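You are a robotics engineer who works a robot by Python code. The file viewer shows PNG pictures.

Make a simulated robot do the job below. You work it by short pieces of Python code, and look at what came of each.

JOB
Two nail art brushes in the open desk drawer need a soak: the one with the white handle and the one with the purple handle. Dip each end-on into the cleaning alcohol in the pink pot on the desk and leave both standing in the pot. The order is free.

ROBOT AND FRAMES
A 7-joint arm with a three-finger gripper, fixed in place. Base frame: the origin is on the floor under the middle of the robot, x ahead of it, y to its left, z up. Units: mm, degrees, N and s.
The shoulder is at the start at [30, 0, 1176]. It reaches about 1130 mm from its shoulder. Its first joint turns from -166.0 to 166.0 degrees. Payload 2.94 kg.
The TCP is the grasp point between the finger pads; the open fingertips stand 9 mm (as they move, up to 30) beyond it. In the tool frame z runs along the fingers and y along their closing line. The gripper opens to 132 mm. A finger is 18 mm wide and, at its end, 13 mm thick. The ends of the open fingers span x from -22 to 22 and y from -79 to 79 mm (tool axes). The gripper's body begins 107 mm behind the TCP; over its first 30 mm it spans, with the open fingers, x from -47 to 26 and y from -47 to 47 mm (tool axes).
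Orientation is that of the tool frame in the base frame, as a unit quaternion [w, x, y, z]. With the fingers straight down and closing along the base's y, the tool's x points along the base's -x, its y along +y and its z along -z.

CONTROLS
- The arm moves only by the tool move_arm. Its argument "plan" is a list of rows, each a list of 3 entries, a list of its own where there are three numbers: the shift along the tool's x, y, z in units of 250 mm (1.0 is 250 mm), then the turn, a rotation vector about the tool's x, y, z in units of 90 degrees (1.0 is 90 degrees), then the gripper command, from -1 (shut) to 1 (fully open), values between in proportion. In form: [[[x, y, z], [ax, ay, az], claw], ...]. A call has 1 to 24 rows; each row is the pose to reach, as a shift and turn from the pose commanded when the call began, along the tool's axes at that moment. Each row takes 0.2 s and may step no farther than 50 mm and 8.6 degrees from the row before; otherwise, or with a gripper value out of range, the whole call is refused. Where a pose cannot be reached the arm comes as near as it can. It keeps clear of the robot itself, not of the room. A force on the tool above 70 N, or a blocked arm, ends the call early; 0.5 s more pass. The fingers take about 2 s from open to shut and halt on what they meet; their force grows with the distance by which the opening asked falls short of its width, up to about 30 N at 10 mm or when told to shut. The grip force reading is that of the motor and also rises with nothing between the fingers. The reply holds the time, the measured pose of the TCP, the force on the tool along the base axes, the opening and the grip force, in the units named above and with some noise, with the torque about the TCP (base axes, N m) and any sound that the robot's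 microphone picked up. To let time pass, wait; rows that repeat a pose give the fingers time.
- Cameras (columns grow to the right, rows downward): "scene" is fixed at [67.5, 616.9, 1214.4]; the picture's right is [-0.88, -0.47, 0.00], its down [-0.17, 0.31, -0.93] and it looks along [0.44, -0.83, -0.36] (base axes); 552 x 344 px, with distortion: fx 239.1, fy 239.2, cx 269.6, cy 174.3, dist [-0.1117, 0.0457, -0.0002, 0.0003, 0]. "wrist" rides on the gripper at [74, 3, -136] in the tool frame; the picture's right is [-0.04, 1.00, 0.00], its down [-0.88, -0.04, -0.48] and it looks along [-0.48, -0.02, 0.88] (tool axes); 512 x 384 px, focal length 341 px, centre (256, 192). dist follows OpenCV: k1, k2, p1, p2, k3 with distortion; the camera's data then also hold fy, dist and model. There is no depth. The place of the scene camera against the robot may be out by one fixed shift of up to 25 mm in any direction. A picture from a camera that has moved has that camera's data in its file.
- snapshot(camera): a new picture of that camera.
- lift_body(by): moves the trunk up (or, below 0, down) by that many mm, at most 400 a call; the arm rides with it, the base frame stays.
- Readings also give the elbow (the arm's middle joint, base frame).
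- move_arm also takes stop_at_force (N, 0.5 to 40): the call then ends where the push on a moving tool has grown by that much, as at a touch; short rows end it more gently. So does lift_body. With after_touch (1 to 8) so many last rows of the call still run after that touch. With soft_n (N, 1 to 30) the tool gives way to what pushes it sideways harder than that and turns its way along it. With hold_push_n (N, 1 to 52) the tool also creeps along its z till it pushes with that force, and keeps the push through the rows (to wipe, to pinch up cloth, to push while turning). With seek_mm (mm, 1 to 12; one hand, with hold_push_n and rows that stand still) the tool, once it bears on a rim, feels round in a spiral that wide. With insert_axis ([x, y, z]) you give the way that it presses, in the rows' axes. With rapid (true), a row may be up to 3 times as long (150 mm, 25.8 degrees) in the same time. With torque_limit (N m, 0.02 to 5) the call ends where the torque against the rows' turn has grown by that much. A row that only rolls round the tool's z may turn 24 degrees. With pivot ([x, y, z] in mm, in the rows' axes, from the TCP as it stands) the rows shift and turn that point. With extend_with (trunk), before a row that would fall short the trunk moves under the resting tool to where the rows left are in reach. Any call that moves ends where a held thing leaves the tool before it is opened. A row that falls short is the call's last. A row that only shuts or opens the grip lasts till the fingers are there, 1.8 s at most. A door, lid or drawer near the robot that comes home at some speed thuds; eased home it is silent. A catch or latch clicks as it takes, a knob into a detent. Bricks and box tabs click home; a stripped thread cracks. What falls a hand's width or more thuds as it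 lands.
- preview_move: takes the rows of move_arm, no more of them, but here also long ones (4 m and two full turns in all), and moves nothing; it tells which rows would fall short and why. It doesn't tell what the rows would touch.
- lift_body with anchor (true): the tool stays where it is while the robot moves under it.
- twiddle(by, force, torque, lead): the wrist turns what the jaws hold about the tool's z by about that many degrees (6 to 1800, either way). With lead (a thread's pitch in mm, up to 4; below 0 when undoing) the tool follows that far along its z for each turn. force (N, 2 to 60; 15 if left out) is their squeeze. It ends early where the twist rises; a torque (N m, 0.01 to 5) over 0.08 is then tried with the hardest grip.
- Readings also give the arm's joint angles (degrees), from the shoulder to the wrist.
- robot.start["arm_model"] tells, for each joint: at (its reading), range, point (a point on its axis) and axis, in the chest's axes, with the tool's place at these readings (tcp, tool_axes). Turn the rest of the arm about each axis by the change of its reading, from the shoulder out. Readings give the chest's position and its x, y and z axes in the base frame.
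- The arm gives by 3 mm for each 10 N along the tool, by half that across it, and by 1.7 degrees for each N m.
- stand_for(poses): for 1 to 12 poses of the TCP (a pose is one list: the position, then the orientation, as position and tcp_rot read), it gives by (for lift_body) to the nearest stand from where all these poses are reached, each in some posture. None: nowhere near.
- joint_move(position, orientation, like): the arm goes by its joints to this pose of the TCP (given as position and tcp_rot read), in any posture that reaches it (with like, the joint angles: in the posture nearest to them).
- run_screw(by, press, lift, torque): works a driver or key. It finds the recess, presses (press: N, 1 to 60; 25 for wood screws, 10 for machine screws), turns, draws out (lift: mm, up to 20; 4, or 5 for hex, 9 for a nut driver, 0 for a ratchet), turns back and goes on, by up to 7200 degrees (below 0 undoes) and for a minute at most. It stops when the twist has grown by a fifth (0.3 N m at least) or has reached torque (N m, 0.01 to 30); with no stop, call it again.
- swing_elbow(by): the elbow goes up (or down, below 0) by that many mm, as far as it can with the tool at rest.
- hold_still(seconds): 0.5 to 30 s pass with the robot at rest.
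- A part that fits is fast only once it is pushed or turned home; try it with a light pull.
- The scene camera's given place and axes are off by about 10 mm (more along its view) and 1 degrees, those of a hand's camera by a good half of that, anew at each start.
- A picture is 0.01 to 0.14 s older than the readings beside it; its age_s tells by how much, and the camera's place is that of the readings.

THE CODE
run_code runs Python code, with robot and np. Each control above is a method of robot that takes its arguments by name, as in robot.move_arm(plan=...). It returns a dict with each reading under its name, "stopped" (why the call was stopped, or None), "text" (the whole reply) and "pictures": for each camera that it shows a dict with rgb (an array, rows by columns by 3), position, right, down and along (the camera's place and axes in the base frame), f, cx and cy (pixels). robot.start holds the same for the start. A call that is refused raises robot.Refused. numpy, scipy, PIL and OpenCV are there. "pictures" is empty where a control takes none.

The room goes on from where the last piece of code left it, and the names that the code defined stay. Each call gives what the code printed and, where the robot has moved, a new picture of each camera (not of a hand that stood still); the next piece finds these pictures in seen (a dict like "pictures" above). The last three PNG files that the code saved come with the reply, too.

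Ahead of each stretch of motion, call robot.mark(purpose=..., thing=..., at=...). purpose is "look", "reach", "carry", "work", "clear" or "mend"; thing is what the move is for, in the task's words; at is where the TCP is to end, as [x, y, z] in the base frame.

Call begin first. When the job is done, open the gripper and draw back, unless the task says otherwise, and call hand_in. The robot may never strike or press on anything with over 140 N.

Request:
begin()

```text
The code runs in /workdir/runs/start0.
t: 0.0
position: [401.5, 390.1, 1149.5]
tcp_rot: [-0.002, 0.0, 1.0, -0.001]
wrist_force: [0.0, 0.5, 0.4]
wrist_torque: [-0.01, -0.02, 0.0]
gripper_width: 132.0
grasp_force: 0.0
joint angles: [-46.4, 3.3, 23.2, 91.8, 0.0, 61.5, 46.4]
elbow: [133.2, 109.6, 1583.0]
trunk travel left (down, up): [-240.0, 300.0]
chest position: [3.1, 3.1, 1175.3]
chest axes: [[1.0, -0.0002, -0.003], [0.0002, 1.0, -0.0035], [0.003, 0.0035, 1.0]]
at 0 s; pictures: scene, wrist
```

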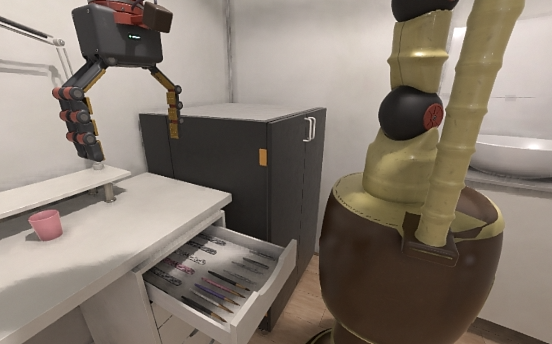

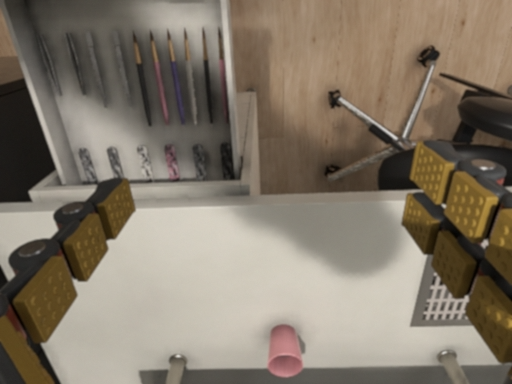

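```python
from PIL import Image
import cv2
s=robot.start
print({k:v for k,v in s.items() if k not in('pictures',)})
for n,p in s['pictures'].items():
    print(n,{k:v for k,v in p.items() if k!='rgb'})
def save(p,name,box=None,sc=3):
    im=Image.fromarray(p['rgb'].astype(np.uint8))
    if box: im=im.crop(box)
    im=im.resize((im.width*sc,im.height*sc),Image.BICUBIC); im.save(name)
save(s['pictures']['scene'],'a.png',(0,150,320,344),4)
save(s['pictures']['wrist'],'b.png',(0,0,280,220),5)
save(s['pictures']['wrist'],'c.png',None,2)
```

```text
{'stopped': None, 'text': 't: 0.0\nposition: [401.5, 390.1, 1149.5]\ntcp_rot: [-0.002, 0.0, 1.0, -0.001]\nwrist_force: [0.0, 0.5, 0.4]\nwrist_torque: [-0.01, -0.02, 0.0]\ngripper_width: 132.0\ngrasp_force: 0.0\njoint angles: [-46.4, 3.3, 23.2, 91.8, 0.0, 61.5, 46.4]\nelbow: [133.2, 109.6, 1583.0]\ntrunk travel left (down, up): [-240.0, 300.0]\nchest position: [3.1, 3.1, 1175.3]\nchest axes: [[1.0, -0.0002, -0.003], [0.0002, 1.0, -0.0035], [0.003, 0.0035, 1.0]]', 't': 0.0, 'position': [401.5, 390.1, 1149.5], 'tcp_rot': [-0.002, 0.0, 1.0, -0.001], 'wrist_force': [0.0, 0.5, 0.4], 'wrist_torque': [-0.01, -0.02, 0.0], 'gripper_width': 132.0, 'grasp_force': 0.0, 'joint angles': [-46.4, 3.3, 23.2, 91.8, 0.0, 61.5, 46.4], 'elbow': [133.2, 109.6, 1583.0], 'trunk travel left (down, up)': [-240.0, 300.0], 'chest position': [3.1, 3.1, 1175.3], 'chest axes': [[1.0, -0.0002, -0.003], [0.0002, 1.0, -0.0035], [0.003, 0.0035, 1.0]], 'arm_model': {'at': [-46.42, 3.33, 23.24, 91.75, 0.02, 61.51, 46.42], 'range': [[-164.0, 164.0], [-84.0, 118.0], [-26.0, 95.0], [2.0, 147.0], [-164.0, 164.0], [-115.0, 115.0], [-172.0, 172.0]], 'point': [[27.0, -3.5, -176.9], [26.5, -4.2, 1.1], [34.8, 4.4, 224.4], [128.8, 103.1, 406.5], [222.7, 201.8, 381.0], [393.4, 381.2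, 249.0], [393.8, 381.7, 179.0]], 'axis': [[0.003, 0.0035, -1.0], [-0.7244, 0.6894, 0.0003], [-0.7244, 0.6894, 0.0003], [-0.7244, 0.6894, 0.0003], [0.6083, 0.6394, -0.4703], [-0.7243, 0.6895, 0.0005], [0.0049, 0.006, -1.0]], 'slides': [False, False, False, False, False, False, False], 'tcp': [394.7, 382.8, -19.0], 'tool_axes': [[-1.0, 0.0002, -0.0049], [0.0002, 1.0, 0.006], [0.0049, 0.006, -1.0]]}}
scene {'position': array([  67.5,  616.9, 1214.4]), 'right': array([-0.8841, -0.4672,  0.    ]), 'down': array([-0.1662,  0.3146, -0.9346]), 'along': array([ 0.4366, -0.8263, -0.3558]), 'f': 239.1, 'cx': 269.6, 'cy': 174.3, 'fy': 239.2, 'dist': array([-0.1117,  0.0457, -0.0002,  0.0003,  0.    ]), 'model': 'radial', 'age_s': 0.05}
wrist {'position': array([ 327.4,  394.4, 1286.4]), 'right': array([ 0.0448,  0.9989, -0.0025]), 'down': array([ 0.8795, -0.0382,  0.4742]), 'along': array([ 0.4737, -0.0235, -0.8804]), 'f': 340.8, 'cx': 256.0, 'cy': 192.0, 'age_s': 0.024}
at 0 s; pictures: a.png, b.png, c.png
```

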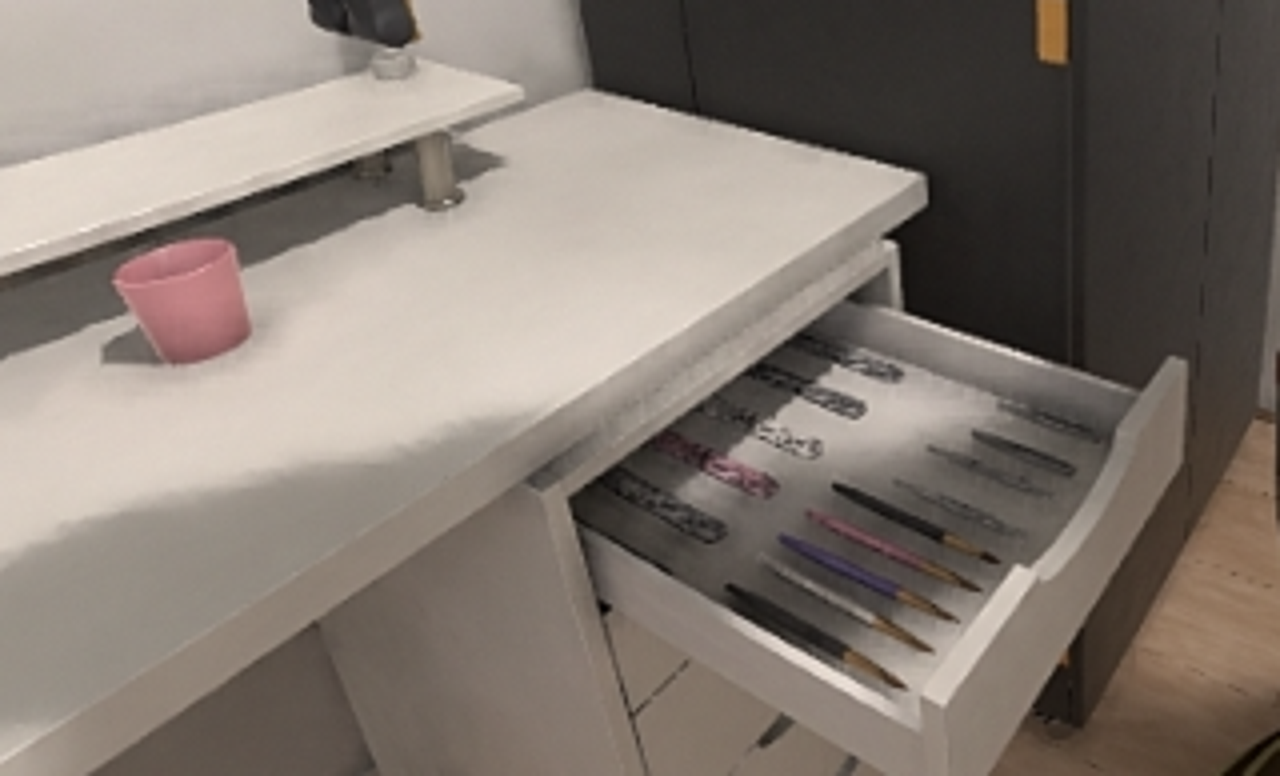

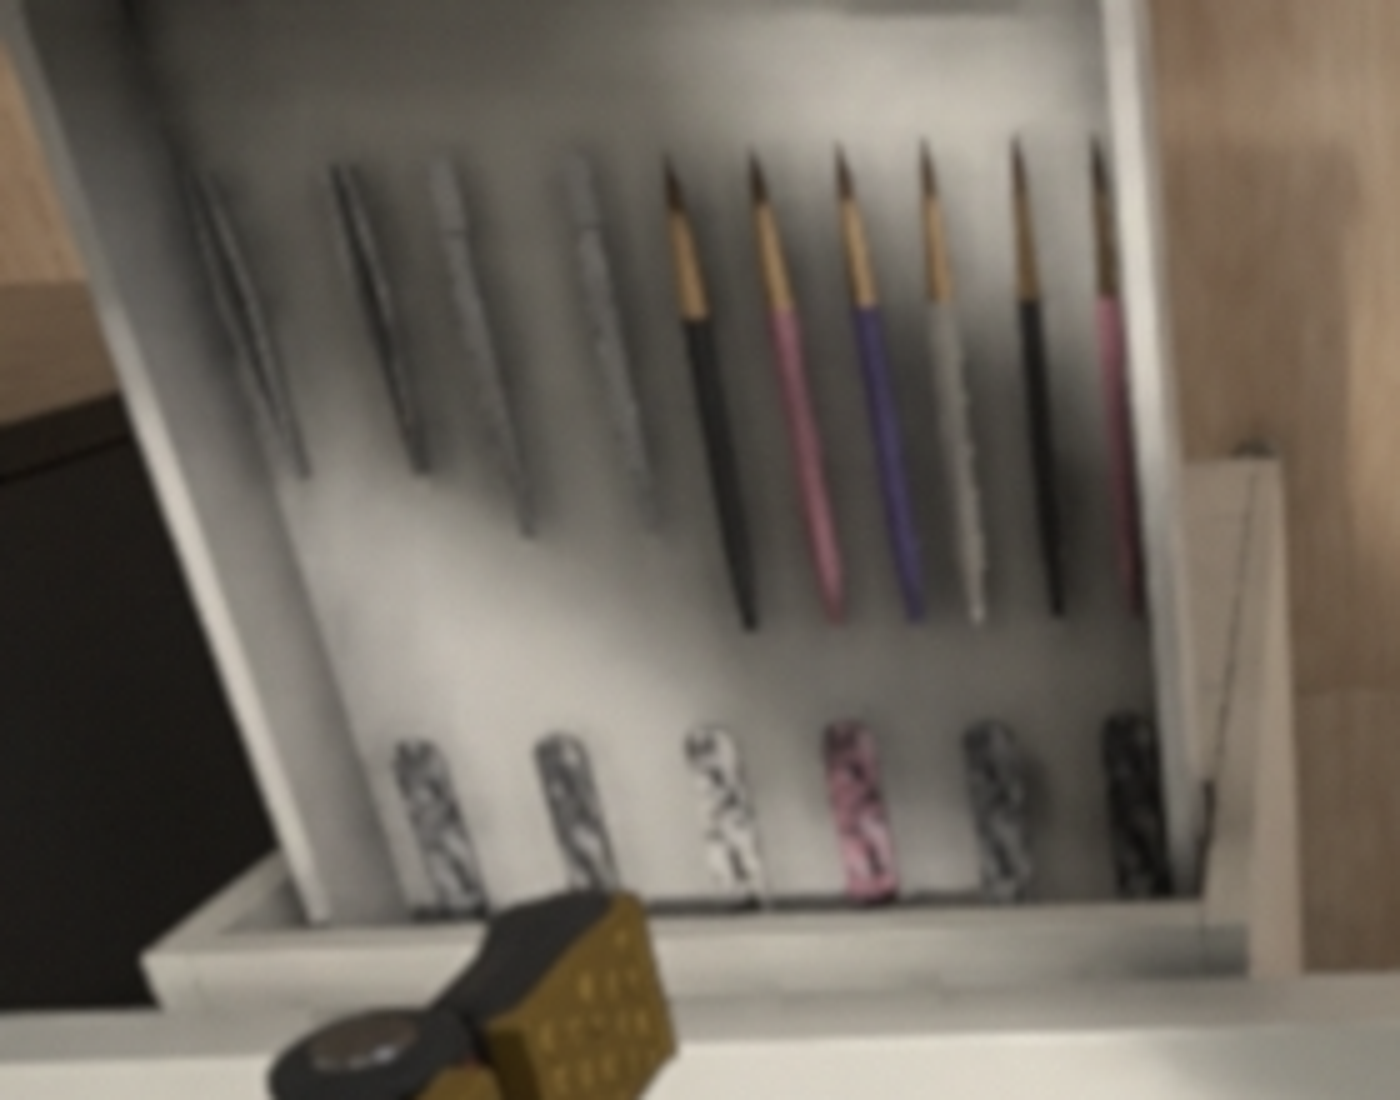

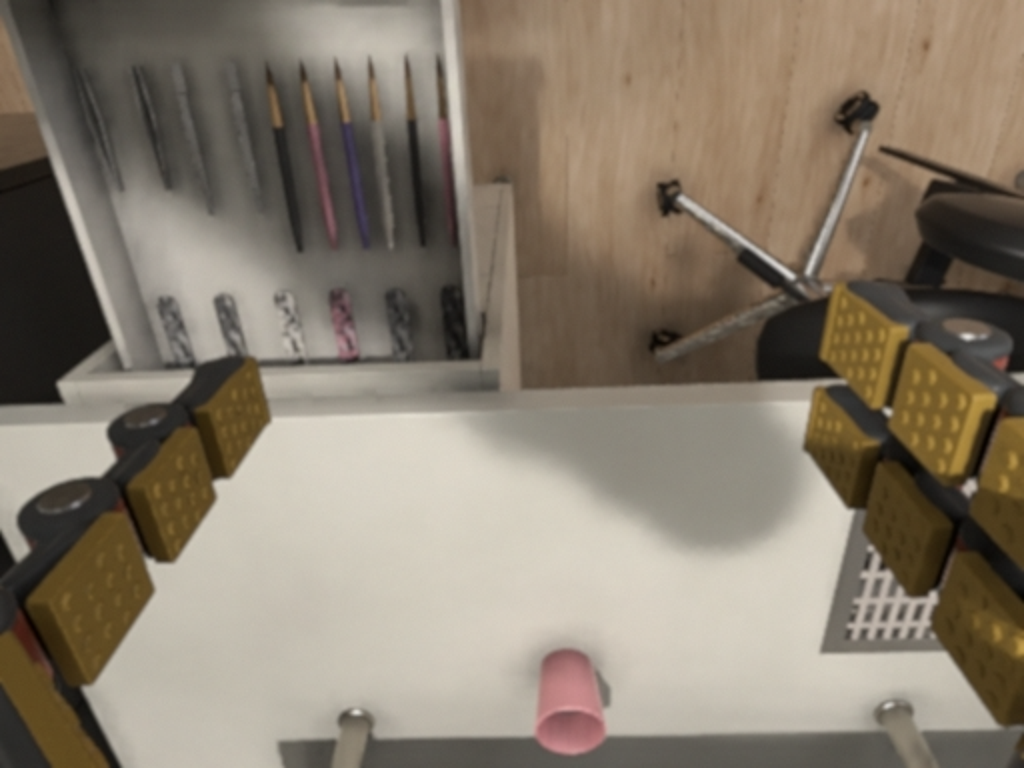

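```python
from scipy.spatial.transform import Rotation as Rot
def ray(p,u,v):
    if 'dist' in p:
        K=np.array([[p['f'],0,p['cx']],[0,p['fy'],p['cy']],[0,0,1]])
        x,y=cv2.undistortPoints(np.array([[[u,v]]],float),K,np.array(p['dist']))[0,0]
    else:
        x,y=(u-p['cx'])/p['f'],(v-p['cy'])/p['f']
    d=np.array(p['right'])*x+np.array(p['down'])*y+np.array(p['along'])
    return np.array(p['position'],float),d/np.linalg.norm(d)
def proj(p,X):
    X=np.atleast_2d(X)-p['position']
    c=np.stack([X@p['right'],X@p['down'],X@p['along']],1)
    if 'dist' in p:
        K=np.array([[p['f'],0,p['cx']],[0,p['fy'],p['cy']],[0,0,1]])
        return cv2.projectPoints(c,np.zeros(3),np.zeros(3),K,np.array(p['dist']))[0][:,0]
    return np.stack([c[:,0]/c[:,2]*p['f']+p['cx'],c[:,1]/c[:,2]*p['f']+p['cy']],1)
def tri(*rays):
    A=np.zeros((3,3));b=np.zeros(3)
    for o,d in rays:
        M=np.eye(3)-np.outer(d,d);A+=M;b+=M@o
    X=np.linalg.solve(A,b)
    return X,[round(float(np.linalg.norm(np.cross(X-o,d))),1) for o,d in rays]
def onz(r,z):
    o,d=r;return o+d*(z-o[2])/d[2]
np.set_printoptions(precision=1,suppress=True)
S0=s['pictures']['scene'];W0=s['pictures']['wrist']
sa=lambda u,v:ray(S0,u/4-.5,150+v/4-.5)
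wb=lambda u,v:ray(W0,u/5-.5,v/5-.5)
wc=lambda u,v:ray(W0,u/2-.5,v/2-.5)
for n,a,b in [('purple tip',sa(960,620),wb(840,143)),('purple end',sa(780,538),wb(916,620)),('purple ferr',sa(897,594),wb(866,307)),('white tip',sa(933,651),wb(924,138)),('white end',sa(760,555),wb(978,625)),('white ferr',sa(873,618),wb(941,302)),
 ('pink tip',sa(982,590),wb(753,148)),('pink end',sa(806,513),wb(838,622)),('black end',sa(833,486),wb(751,630)),('black tip',sa(1001,561),wb(668,152)),('black2 tip',sa(908,689),wb(1017,133)),('black2 end',sa(726,586),wb(1058,615)),
 ('pot rim',sa(176,262),wc(571,731)),('pot base',sa(207,342),wc(567,672)),('leg',sa(441,200),wc(355,720)),('cab corner',sa(893,243),wb(143,957)),('cab corner2',sa(545,492),wb(1300,935))]:
    print(n,*tri(a,b))
p=robot.snapshot(camera='scene'); print(p.keys())
save(S0,'a.png',None,3)
save(S0,'b.png',(10,195,90,255),14)
save(W0,'c.png',(250,310,320,384),14)
```

```text
purple tip [351.1 248.3 665.7] [2.8, 2.8]
purple end [514.6 248.3 657.9] [3.3, 3.3]
purple ferr [402.8 248.8 662.6] [3.7, 3.7]
white tip [351.4 277.2 667.3] [3.7, 3.7]
white end [516.1 270.2 659.1] [1.4, 1.4]
white ferr [401.9 275.7 667.2] [3.8, 3.8]
pink tip [351.6 219.8 665.7] [3.2, 3.2]
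pink end [514.1 219.3 658.8] [3.8, 3.8]
black end [516.  185.7 658.1] [3.9, 3.9]
black tip [351.8 193.1 668.7] [3.9, 3.9]
black2 tip [350.8 306.7 664.7] [2.8, 2.8]
black2 end [514.4 302.5 660.2] [3.3, 3.3]
pot rim [935.1 421.5 864.6] [1.0, 1.0]
pot base [940.6 421.8 792.1] [1.8, 1.8]
leg [1017.2  187.5  791.5] [4.3, 4.3]
cab corner [590.2  -5.8 768.8] [6.9, 6.9]
cab corner2 [585.2 381.4 777. ] [7.9, 7.9]
dict_keys(['stopped', 'text', 'taken', 'pictures'])
at 0 s; pictures: a.png, b.png, c.png
```

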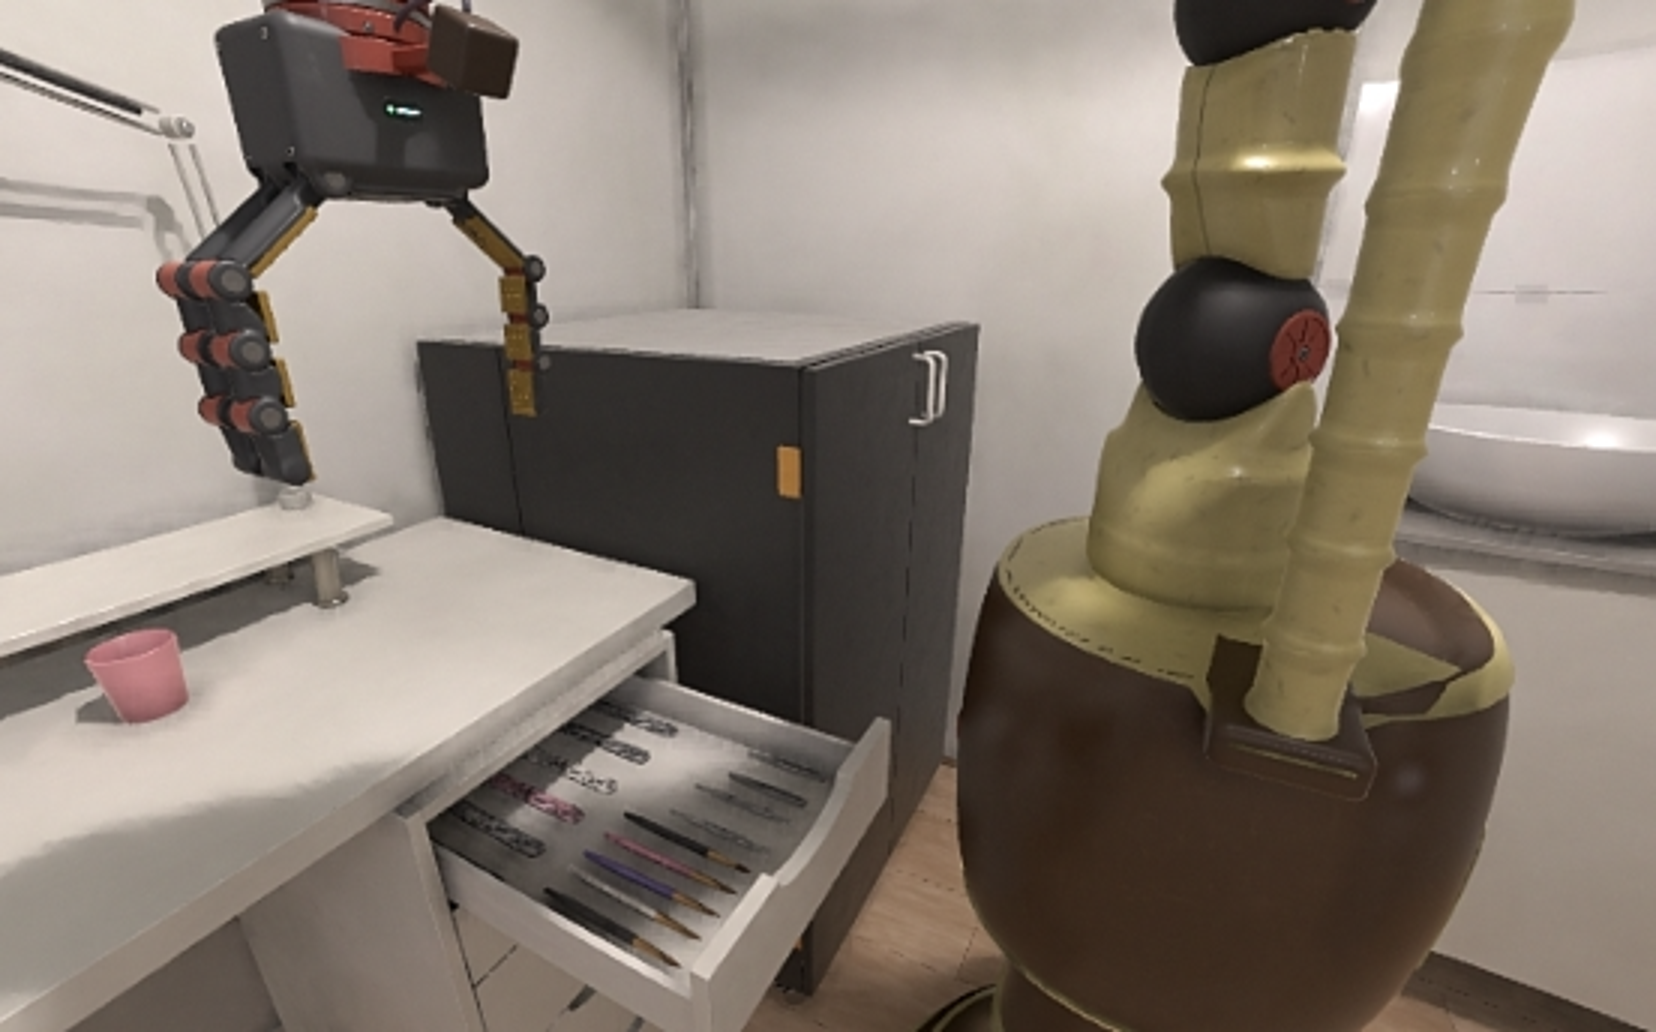

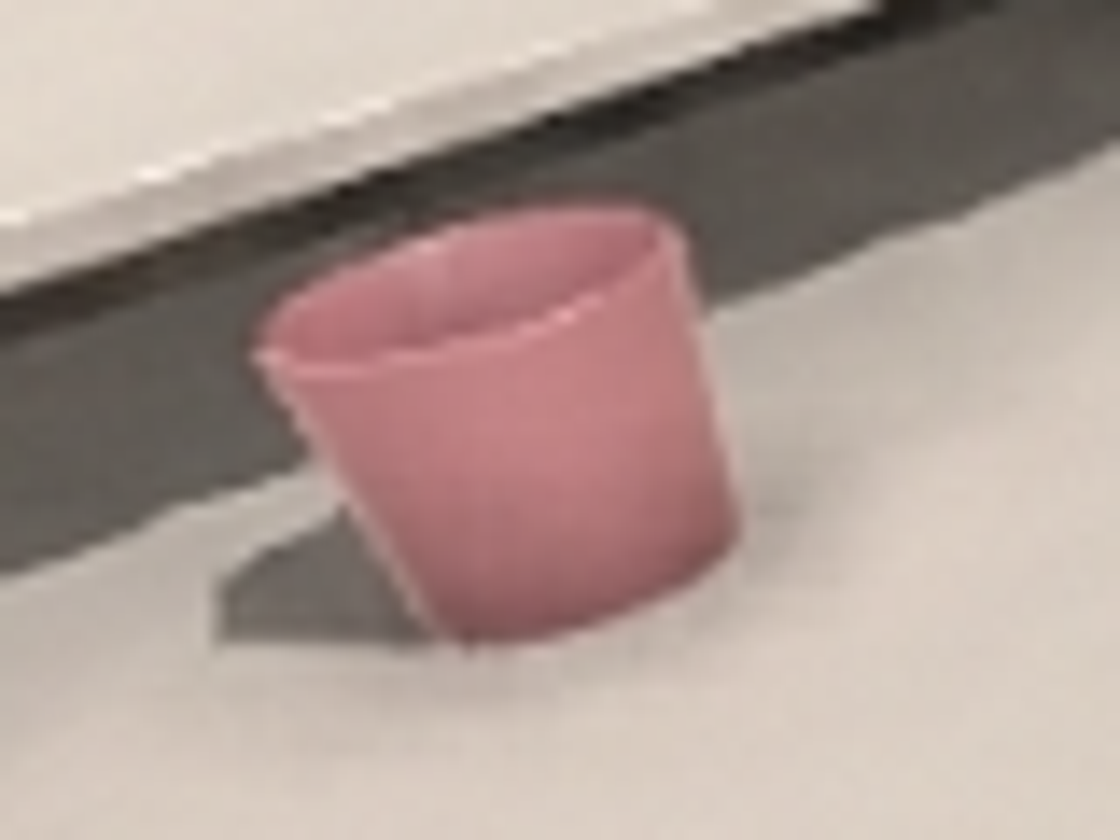

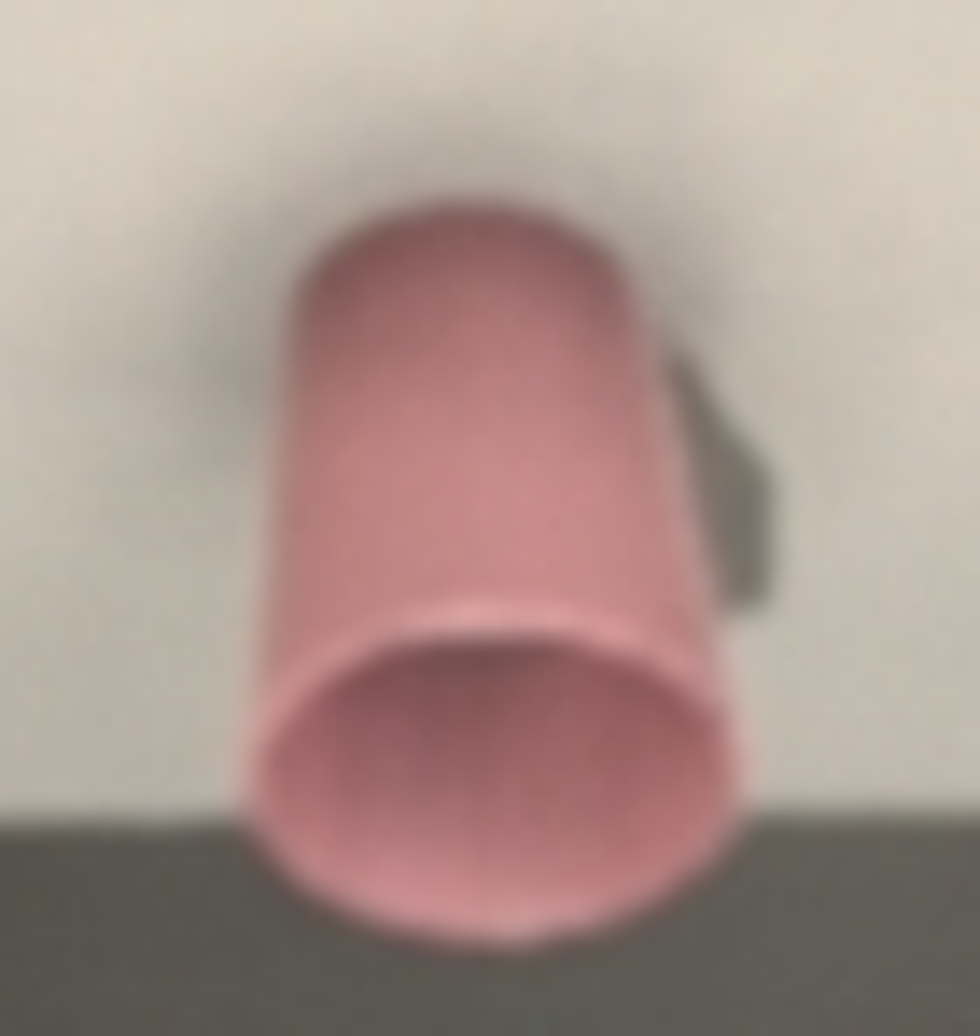

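```python
def snap(cam,n=6):
    ps=[robot.snapshot(camera=cam)['pictures'][cam] for _ in range(n)]
    p=dict(ps[-1]); p['rgb']=np.mean([q['rgb'].astype(float) for q in ps],0)
    for k in('position','right','down','along'): p[k]=np.mean([q[k] for q in ps],0)
    return p
S0=snap('scene');W0=snap('wrist')
print(W0['position'],W0['along']*1000)
s3=lambda u,v:ray(S0,u/3-.5,v/3-.5)
print('desk edge',onz(wc(512,411),790),onz(wc(300,417),790),onz(s3(692,580),790),onz(s3(0,1003),790))
print('leg base',onz(s3(331,600),790))
for z in(870,880,890,900,910): print(z,'leg top',onz(s3(324,550),z),'shelf',onz(s3(392,516),z),onz(s3(0,637),z))
for z in(740,760,780): print(z,'drawer front',onz(s3(693,968),z),onz(s3(878,718),z))
def quat(R): x,y,z,w=R.as_quat(); return [w,x,y,z]
def rot(q): return Rot.from_quat([q[1],q[2],q[3],q[0]])
R0=rot([0,0,1,0])
def ori(az,up,roll=0): return Rot.from_euler('z',az,degrees=True)*Rot.from_euler('y',-up,degrees=True)*R0*Rot.from_euler('z',roll,degrees=True)
print(ori(25,80).as_matrix())
print(robot.stand_for(poses=[[473,273,688]+quat(R0),[920,413,915]+quat(ori(25,82)),[920,413,1020]+quat(ori(25,82))]))
save(W0,'b.png',(120,15,240,135),9)
```

```text
[ 327.4  394.4 1286.4] [ 473.7  -23.5 -880.4]
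desk edge [619.4 379.2 790. ] [617.5 199.  790. ] [ 632.1 -100.6  790. ] [642.5 595.5 790. ]
leg base [1026.3  187.3  790. ]
870 leg top [1000.1  191.5  870. ] shelf [1040.1   69.4  870. ] [1059.7  477.1  870. ]
880 leg top [973.  203.9 880. ] shelf [1011.9   85.3  880. ] [1030.8  481.2  880. ]
890 leg top [945.9 216.3 890. ] shelf [983.7 101.2 890. ] [1002.   485.2  890. ]
900 leg top [918.9 228.6 900. ] shelf [955.4 117.1 900. ] [973.2 489.3 900. ]
910 leg top [891.8 241.  910. ] shelf [927.2 133.  910. ] [944.4 493.4 910. ]
740 drawer front [305.3 347.7 740. ] [306.3   6.6 740. ]
760 drawer front [295.3 359.1 760. ] [296.2  32.3 760. ]
780 drawer front [285.2 370.4 780. ] [286.2  58.  780. ]
[[-0.2 -0.4  0.9]
 [-0.1  0.9  0.4]
 [-1.   0.  -0.2]]
{'stopped': None, 'text': 'by: -100.0', 'by': -100.0, 'pictures': {}}
at 0 s; pictures: scene, wrist, b.png
```

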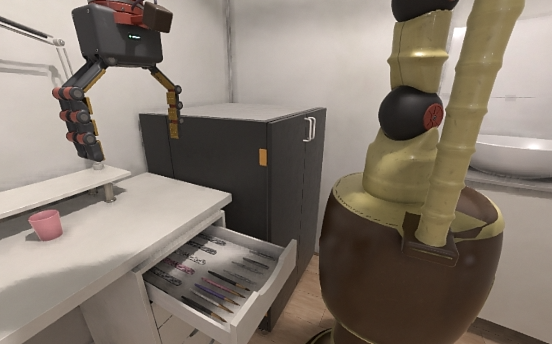

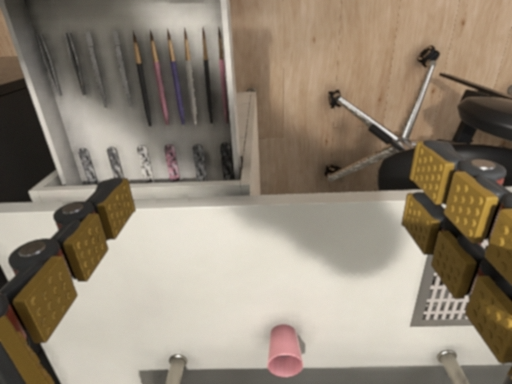

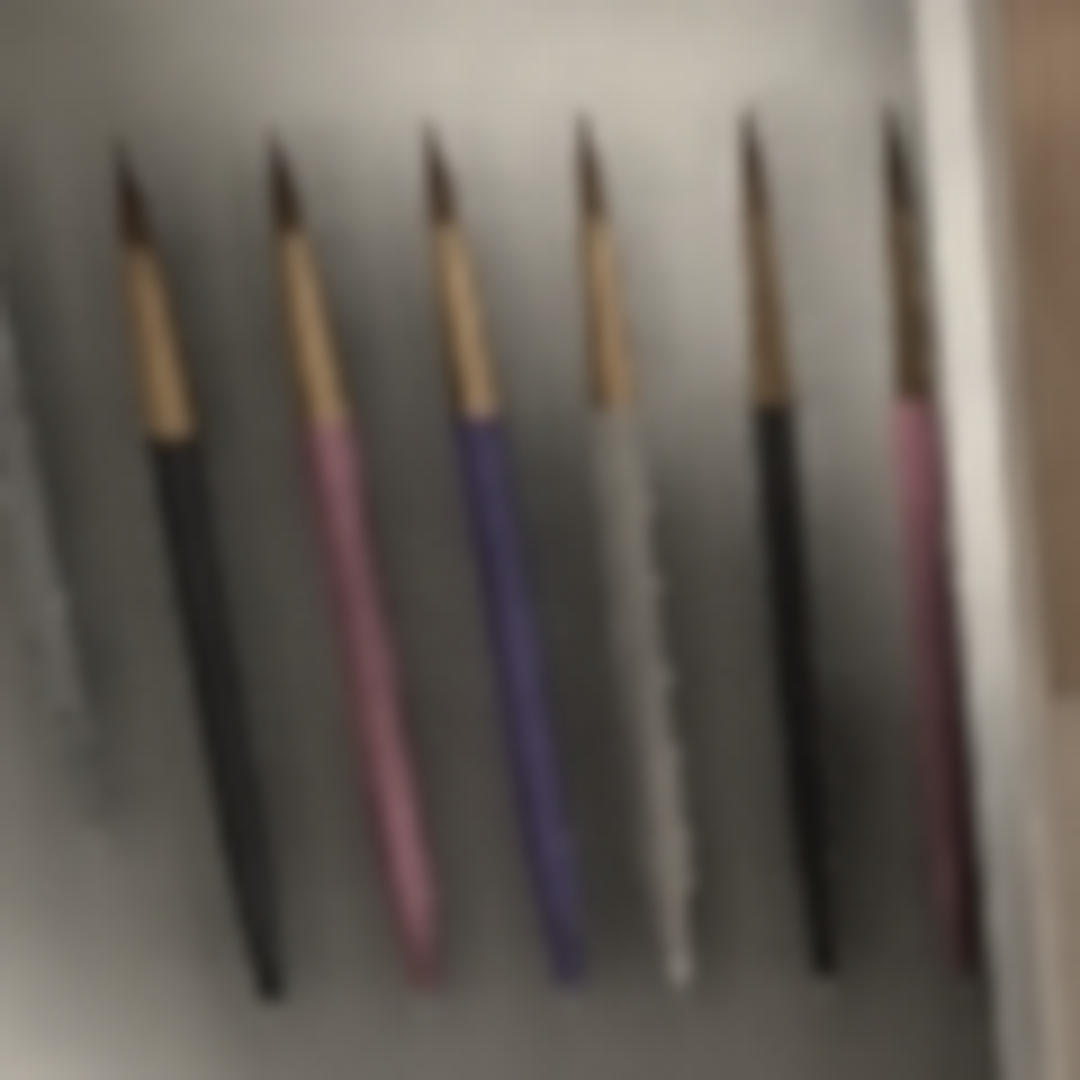

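```python
for P in [[473,273,688]+quat(R0),[473,248,675]+quat(R0),[473,273,800]+quat(R0),[920,413,915]+quat(ori(25,82)),[920,413,1020]+quat(ori(25,82)),[920,460,900]+quat(ori(25,82,-28)),[950,375,900]+quat(ori(25,82,28)),[930,421,900]+quat(ori(10,82,28))]:
    print(np.array(P[:3]),robot.stand_for(poses=[P])['text'])
for uv in [(958,740),(1000,560),(985,920)]:
    o,d=s3(*uv); t=-(o[:2]@d[:2])/(d[:2]@d[:2]); print(o+t*d)
```

```text
[473 273 688] by: 0.0
[473 248 675] by: 0.0
[473 273 800] by: 0.0
[920 413 915] by: -200.0
[ 920  413 1020] by: -100.0
[920 460 900] by: -200.0
[950 375 900] by: -200.0
[930 421 900] by: -200.0
[205.3  49.9 775.6]
[186.7  38.5 965.4]
[159.   24.5 524. ]
at 0 s; pictures: scene, wrist
```

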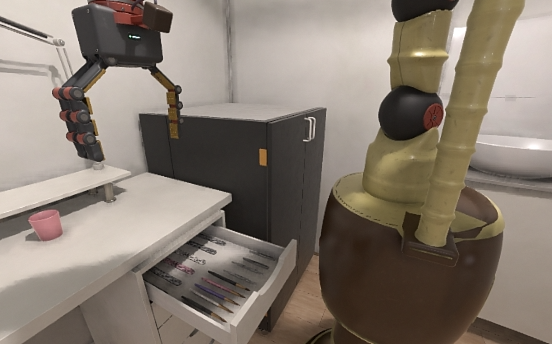

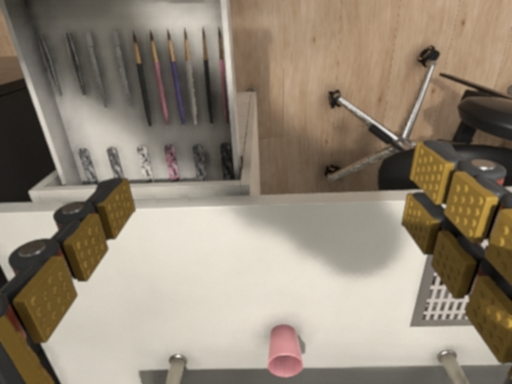

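```python
from scipy.optimize import least_squares
am=s['arm_model']; Cax=np.array(s['chest axes']).T; Cp=np.array(s['chest position'])
def fk(q,dz=0):
    R=np.eye(3);t=np.zeros(3);pts=[]
    for i in range(7):
        a=np.array(am['axis'][i]);p=np.array(am['point'][i]); pts.append(Cax@(R@p+t)+Cp+[0,0,dz])
        Ri=Rot.from_rotvec(a/np.linalg.norm(a)*np.radians(q[i]-am['at'][i])).as_matrix()
        t=t+R@(p-Ri@p);R=R@Ri
    return Cax@(R@am['tcp']+t)+Cp+[0,0,dz],Rot.from_matrix(Cax@R@np.array(am['tool_axes']).T),pts
lo,hi=np.array(am['range']).T
def ik(P,R,dz,q0):
    f=lambda q:np.r_[fk(q,dz)[0]-P,300*(fk(q,dz)[1]*R.inv()).as_rotvec(),0.01*(q-q0)]
    r=least_squares(f,np.clip(q0,lo+1,hi-1),bounds=(lo,hi));return r.x,np.linalg.norm(r.fun[:6])
q0=np.array(am['at'])
for dz in(0,-100,-200,-230):
    print(dz)
    for P,R in [([473,273,688],R0),([473,273,950],R0),([700,320,1020],ori(25,45)),([920,413,1020],ori(25,82)),([920,413,915],ori(25,82)),([920,460,900],ori(25,82,-28))]:
        q,e=ik(np.array(P),R,dz,q0);print('  ',P,q,round(e,1),fk(q,dz)[2][5])
print(robot.stand_for(poses=[[473,273,688]+quat(R0),[473,273,950]+quat(R0),[700,320,1020]+quat(ori(25,45)),[920,413,900]+quat(ori(25,85)),[920,413,1020]+quat(ori(25,85))])['text'])
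def row(P,R,g,P0,R0_):
    return [list(R0_.inv().apply(np.array(P)-P0)/250),list((R0_.inv()*R).as_rotvec()/(np.pi/2)),float(g)]
P0=np.array(s['position']);Rs=rot(s['tcp_rot'])
print(robot.preview_move(plan=[row(P,R,1,P0,Rs) for P,R in [([473,273,688],R0),([473,273,950],R0),([700,320,1020],ori(25,45)),([920,413,1020],ori(25,82)),([920,413,915],ori(25,82))]])['text'])
```

```text
0
   [473, 273, 688] [-31.7  38.   44.5  81.   -0.   16.4  31.7] 0.0 [473. 273. 956.]
   [473, 273, 950] [-31.7  11.4  35.3  95.5  -0.   37.8  31.7] 0.0 [ 473.  273. 1218.]
   [700, 320, 1020] [-25.8  16.7  32.9  91.3   5.5  -6.   -4.9] 0.0 [ 528.2  240.  1209.5]
   [920, 413, 1020] [-24.9  48.6  32.   54.3  -0.1 -37.    0.1] 0.0 [ 679.4  300.9 1057.3]
   [920, 413, 915] [-24.9  60.6  30.6  48.4  -0.1 -41.6   0.1] 0.0 [679.4 300.9 952.3]
   [920, 460, 900] [-28.3  67.   25.3  45.1   5.1 -39.5 -31.5] 0.0 [679.4 347.9 937.2]
-100
   [473, 273, 688] [-31.7  26.1  42.6  88.3  -0.   23.   31.7] 0.0 [473. 273. 956.]
   [473, 273, 950] [-31.7   5.4  29.6  96.2  -0.   48.9  31.7] 0.0 [ 473.  273. 1218.]
   [700, 320, 1020] [-25.8  10.3  28.4  91.6  -7.    4.7   7.6] 0.0 [ 528.2  240.  1209.5]
   [920, 413, 1020] [-24.9  39.9  30.7  58.   -0.1 -30.7   0.1] 0.0 [ 679.4  300.9 1057.3]
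   [920, 413, 915] [-24.9  49.1  32.   54.1  -0.1 -37.2   0.1] 0.0 [679.4 300.9 952.3]
   [920, 460, 900] [-28.3  55.1  27.2  51.4   5.5 -35.9 -32. ] 0.0 [679.4 347.9 937.2]
-200
   [473, 273, 688] [-31.7  16.3  38.5  93.6  -0.   31.6  31.7] 0.0 [473. 273. 956.]
   [473, 273, 950] [-31.7   1.8  23.8  93.7  -0.   60.7  31.7] 0.0 [ 473.  273. 1218.]
   [700, 320, 1020] [-25.8   4.5  27.2  86.5  -2.   16.9   2.5] 0.0 [ 528.2  240.  1209.5]
   [920, 413, 1020] [-24.9  33.9  27.4  59.5  -0.2 -22.8   0.2] 0.0 [ 679.4  300.9 1057.3]
   [920, 413, 915] [-24.9  40.3  30.8  57.9  -0.1 -31.    0.1] 0.0 [679.4 300.9 952.3]
   [920, 460, 900] [-28.3  46.2  26.1  55.7   6.4 -30.2 -33.1] 0.0 [679.4 347.9 937.2]
-230
   [473, 273, 688] [-31.7  13.8  37.   94.6  -0.   34.5  31.7] 0.0 [473. 273. 956.]
   [473, 273, 950] [-31.7   1.2  22.1  92.3  -0.   64.4  31.7] 0.0 [ 473.  273. 1218.]
   [700, 320, 1020] [-25.8   3.9  25.5  85.2  -1.7  20.4   2.1] 0.0 [ 528.2  240.  1209.5]
   [920, 413, 1020] [-24.9  32.6  26.1  59.5  -0.2 -20.2   0.2] 0.0 [ 679.4  300.9 1057.3]
   [920, 413, 915] [-24.9  38.2  30.1  58.6  -0.1 -28.8   0.1] 0.0 [679.4 300.9 952.3]
   [920, 460, 900] [-28.3  44.1  25.3  56.7   6.8 -28.2 -33.5] 0.0 [679.4 347.9 937.2]
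by: -100.0
would fall short: row 4, 5 (row 4: joint 3 at its end (1 is at the shoulder); short by 139.0 mm and 22.0 degrees; another posture of the arm reaches the last pose; with extend_with the robot looks for a place from which the rows are in reach)
at 0 s; pictures: scene, wrist
```

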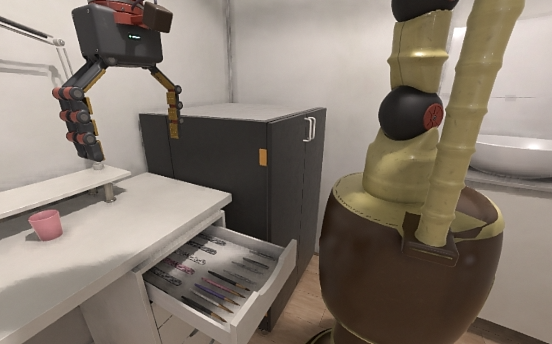

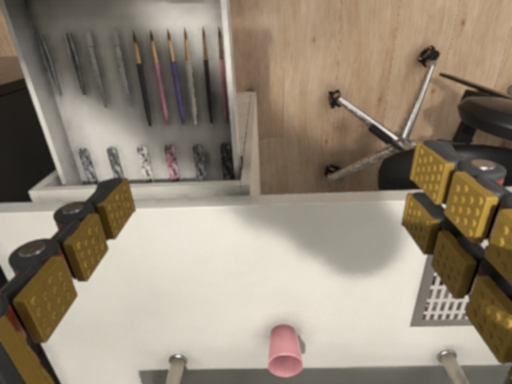

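```python
POT=np.array([938,421.])
for az in(0,-10,-20,-30,60,80):
  for up in (82,):
    R=ori(az,up); c=np.r_[POT,0]-20*R.apply([0,0,1])*[1,1,0]; ty=R.apply([0,1,0])
    path=[([473,273,688],R0),([473,273,900],R0),([650,340,1020],ori(az/2,45)),(c+[0,0,1020],R),(c+[0,0,915],R),(c+[0,0,900]+45*ty,ori(az,up,28)),(c+[0,0,900]-45*ty,ori(az,up,-28))]
    print(az,up,robot.preview_move(plan=[row(P,R,1,P0,Rs) for P,R in path])['text'],robot.stand_for(poses=[list(P)+quat(R) for P,R in path])['text'])
    q=q0
    for P,R in path:
        q,e=ik(np.array(P),R,0,q);print('     ',q,round(e,1))
```

```text
0 82 every row is in reach by: -200.0
      [-31.7  38.   44.5  81.   -0.   16.4  31.7] 0.0
      [-31.7  15.6  37.4  94.3  -0.   32.7  31.7] 0.0
      [-38.4  -6.   76.4  58.3 -64.8  29.   91. ] 0.0
      [ -34.1   49.    58.7   10.5 -115.5   38.   126.5] 0.0
      [ -34.1   63.7   53.2    5.2 -119.9   39.8  132.1] 0.0
      [ -36.9   74.4   42.3    2.  -113.5   40.4  153.6] 0.0
      [ -31.2   59.2   52.1   18.6 -130.5   42.4  115.9] 0.0
-10 82 every row is in reach by: -200.0
      [-31.7  38.   44.5  81.   -0.   16.4  31.7] 0.0
      [-31.7  15.6  37.4  94.3  -0.   32.7  31.7] 0.0
      [-39.7  -1.9  70.9  60.6 -65.8  33.   96.8] 0.0
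      [ -36.9   57.6   43.1   17.3 -105.    48.5  120.5] 0.0
      [ -36.9   72.4   36.9   12.  -107.8   49.4  124.7] 0.0
      [ -39.1   90.7   17.1    6.  -100.2   49.5  142.6] 0.0
      [ -34.6   67.1   32.6   32.5 -118.1   52.   110.8] 0.0
-20 82 would fall short: row 6, 7 (row 6: the arm is stretched; short by 31.0 mm and 18.0 degrees; another posture of the arm reaches the last pose; with extend_with the robot looks for a place from which the rows are in reach) by: None
      [-31.7  38.   44.5  81.   -0.   16.4  31.7] 0.0
      [-31.7  15.6  37.4  94.3  -0.   32.7  31.7] 0.0
      [-40.8   2.3  65.4  62.7 -65.7  37.  101.4] 0.0
      [-39.1  71.1  24.1  18.7 -95.3  58.6 113.2] 0.0
      [-39.1  89.5  12.5  13.4 -96.2  58.7 114.9] 0.0
      [-40.2 105.5 -10.5  16.3 -93.6  56.6 138.2] 23.9
      [ -37.4   85.2   -1.9   48.2 -106.7   60.5  105.6] 0.0
-30 82 would fall short: row 4, 5, 6, 7 (row 4: the arm is stretched; short by 10.0 mm and 1.0 degrees; another posture of the arm reaches the last pose; with extend_with the robot looks for a place from which the rows are in reach) by: None
      [-31.7  38.   44.5  81.   -0.   16.4  31.7] 0.0
      [-31.7  15.6  37.4  94.3  -0.   32.7  31.7] 0.0
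      [-41.7   6.5  60.1  64.3 -64.7  40.8 105.2] 0.0
      [-40.4  97.8 -10.5  16.3 -86.6  68.1 101.6] 9.0
      [-40.2 104.5 -10.5  16.3 -89.5  65.7 108.8] 24.7
      [-40.6 104.7 -10.5  16.3 -89.9  62.1 137.3] 59.6
      [-39.5  99.5  -8.7  27.3 -92.5  68.2  89.1] 0.0
60 82 every row is in reach by: -200.0
      [-31.7  38.   44.5  81.   -0.   16.4  31.7] 0.0
      [-31.7  15.6  37.4  94.3  -0.   32.7  31.7] 0.0
      [-28.4   7.   44.4  89.9 -10.4  -6.3   9.2] 0.0
      [-12.9  64.2  16.4  45.8 -68.3 -51.3  49. ] 0.0
      [-12.9  76.4  15.   37.9 -66.2 -52.4  45.6] 0.0
      [-15.2  72.1  17.4  46.6 -59.6 -54.   65.2] 0.0
      [-10.8  90.3   6.4  23.3 -74.9 -51.   29.6] 0.0
80 82 would fall short: row 4, 5, 6, 7 (row 4: the arm is stretched; short by 8.0 mm and 1.0 degrees; no clear posture reaches the last pose from here; with extend_with the robot looks for a place from which the rows are in reach) by: None
      [-31.7  38.   44.5  81.   -0.   16.4  31.7] 0.0
      [-31.7  15.6  37.4  94.3  -0.   32.7  31.7] 0.0
      [-24.8  19.2  22.9 103.2 -49.4 -14.1  37.6] 0.0
      [ -9.5  97.8 -10.5  16.3 -93.4 -68.1  78.4] 9.6
      [ -9.7 104.5 -10.5  16.3 -90.6 -65.8  71.2] 25.3
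      [-10.4  99.6  -8.   26.  -87.8 -68.3  91.5] 0.0
      [ -9.3 104.7 -10.5  16.3 -90.1 -62.1  42.7] 60.2
at 0 s; pictures: scene, wrist
```

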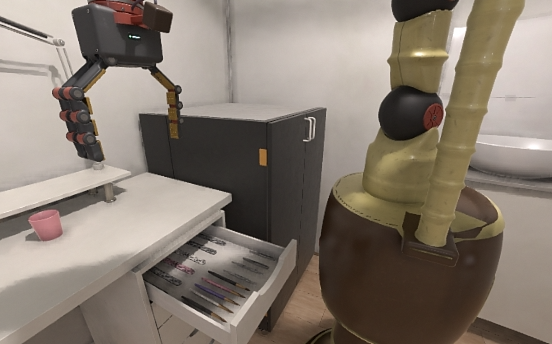

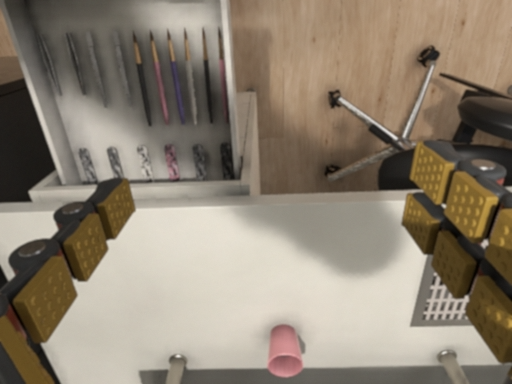

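```python
from scipy.spatial.transform import Slerp
G=lambda w:-1+2*w/132
last=s
def cur(): return np.array(last['position'],float),rot(last['tcp_rot'])
def show(r): print(r['text'])
def go(P,R,g,n,g0=None,hold=0,ease=True,**kw):
    global last
    Pc,Rc=cur(); sl=Slerp([0,1],Rot.concatenate([Rc,R])); rows=[]
    for i in range(1,n+1):
        t=i/n; u=t*t*(3-2*t) if ease else t
        rows.append(row(Pc+(np.array(P)-Pc)*u,sl(u),g if g0 is None else g0+(g-g0)*t,Pc,Rc))
    rows+= [rows[-1]]*hold
    last=robot.move_arm(plan=rows,**kw); show(last); return last
robot.mark(purpose='reach',thing='nail art brush with the white handle',at=[473,273,810])
last=robot.lift_body(by=-200); show(last)
W1=snap('wrist');S1=snap('scene');L1=last
go([473,273,810],R0,G(16),12)
W2=snap('wrist');S2=snap('scene');L2=last
save(W1,'a.png',None,2);save(W2,'b.png',None,3);save(S2,'c.png',(100,130,320,344),5)
```

```text
t: 3.0
position: [401.5, 390.8, 950.8]
tcp_rot: [-0.002, 0.0, 1.0, -0.001]
wrist_force: [0.1, -0.7, -0.5]
wrist_torque: [-0.02, -0.01, 0.02]
gripper_width: 132.0
grasp_force: 0.0
joint angles: [-46.5, 3.2, 23.8, 91.3, 0.0, 61.6, 46.5]
elbow: [131.6, 109.9, 1376.8]
trunk travel left (down, up): [-40.0, 500.0]
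chest position: [3.1, 4.0, 976.9]
chest axes: [[1.0, 0.0, -0.0029], [0.0, 1.0, -0.0035], [0.0029, 0.0035, 1.0]]
t: 6.5
position: [472.5, 272.2, 812.6]
tcp_rot: [0.002, 0.0, 1.0, 0.0]
wrist_force: [-0.1, 0.3, -0.3]
wrist_torque: [0.02, 0.04, -0.01]
gripper_width: 16.3
grasp_force: 0.0
joint angles: [-31.6, 6.1, 32.4, 97.2, -0.2, 43.8, 31.7]
elbow: [194.0, 102.3, 1347.9]
joints allow a turn about the tool's z of: [140.0, -200.0]
trunk travel left (down, up): [-40.0, 500.0]
chest position: [3.0, 2.3, 976.6]
chest axes: [[1.0, 0.0, -0.0036], [0.0, 1.0, -0.0028], [0.0036, 0.0028, 1.0]]
at 6 s; pictures: scene, wrist, a.png, b.png, c.png
```

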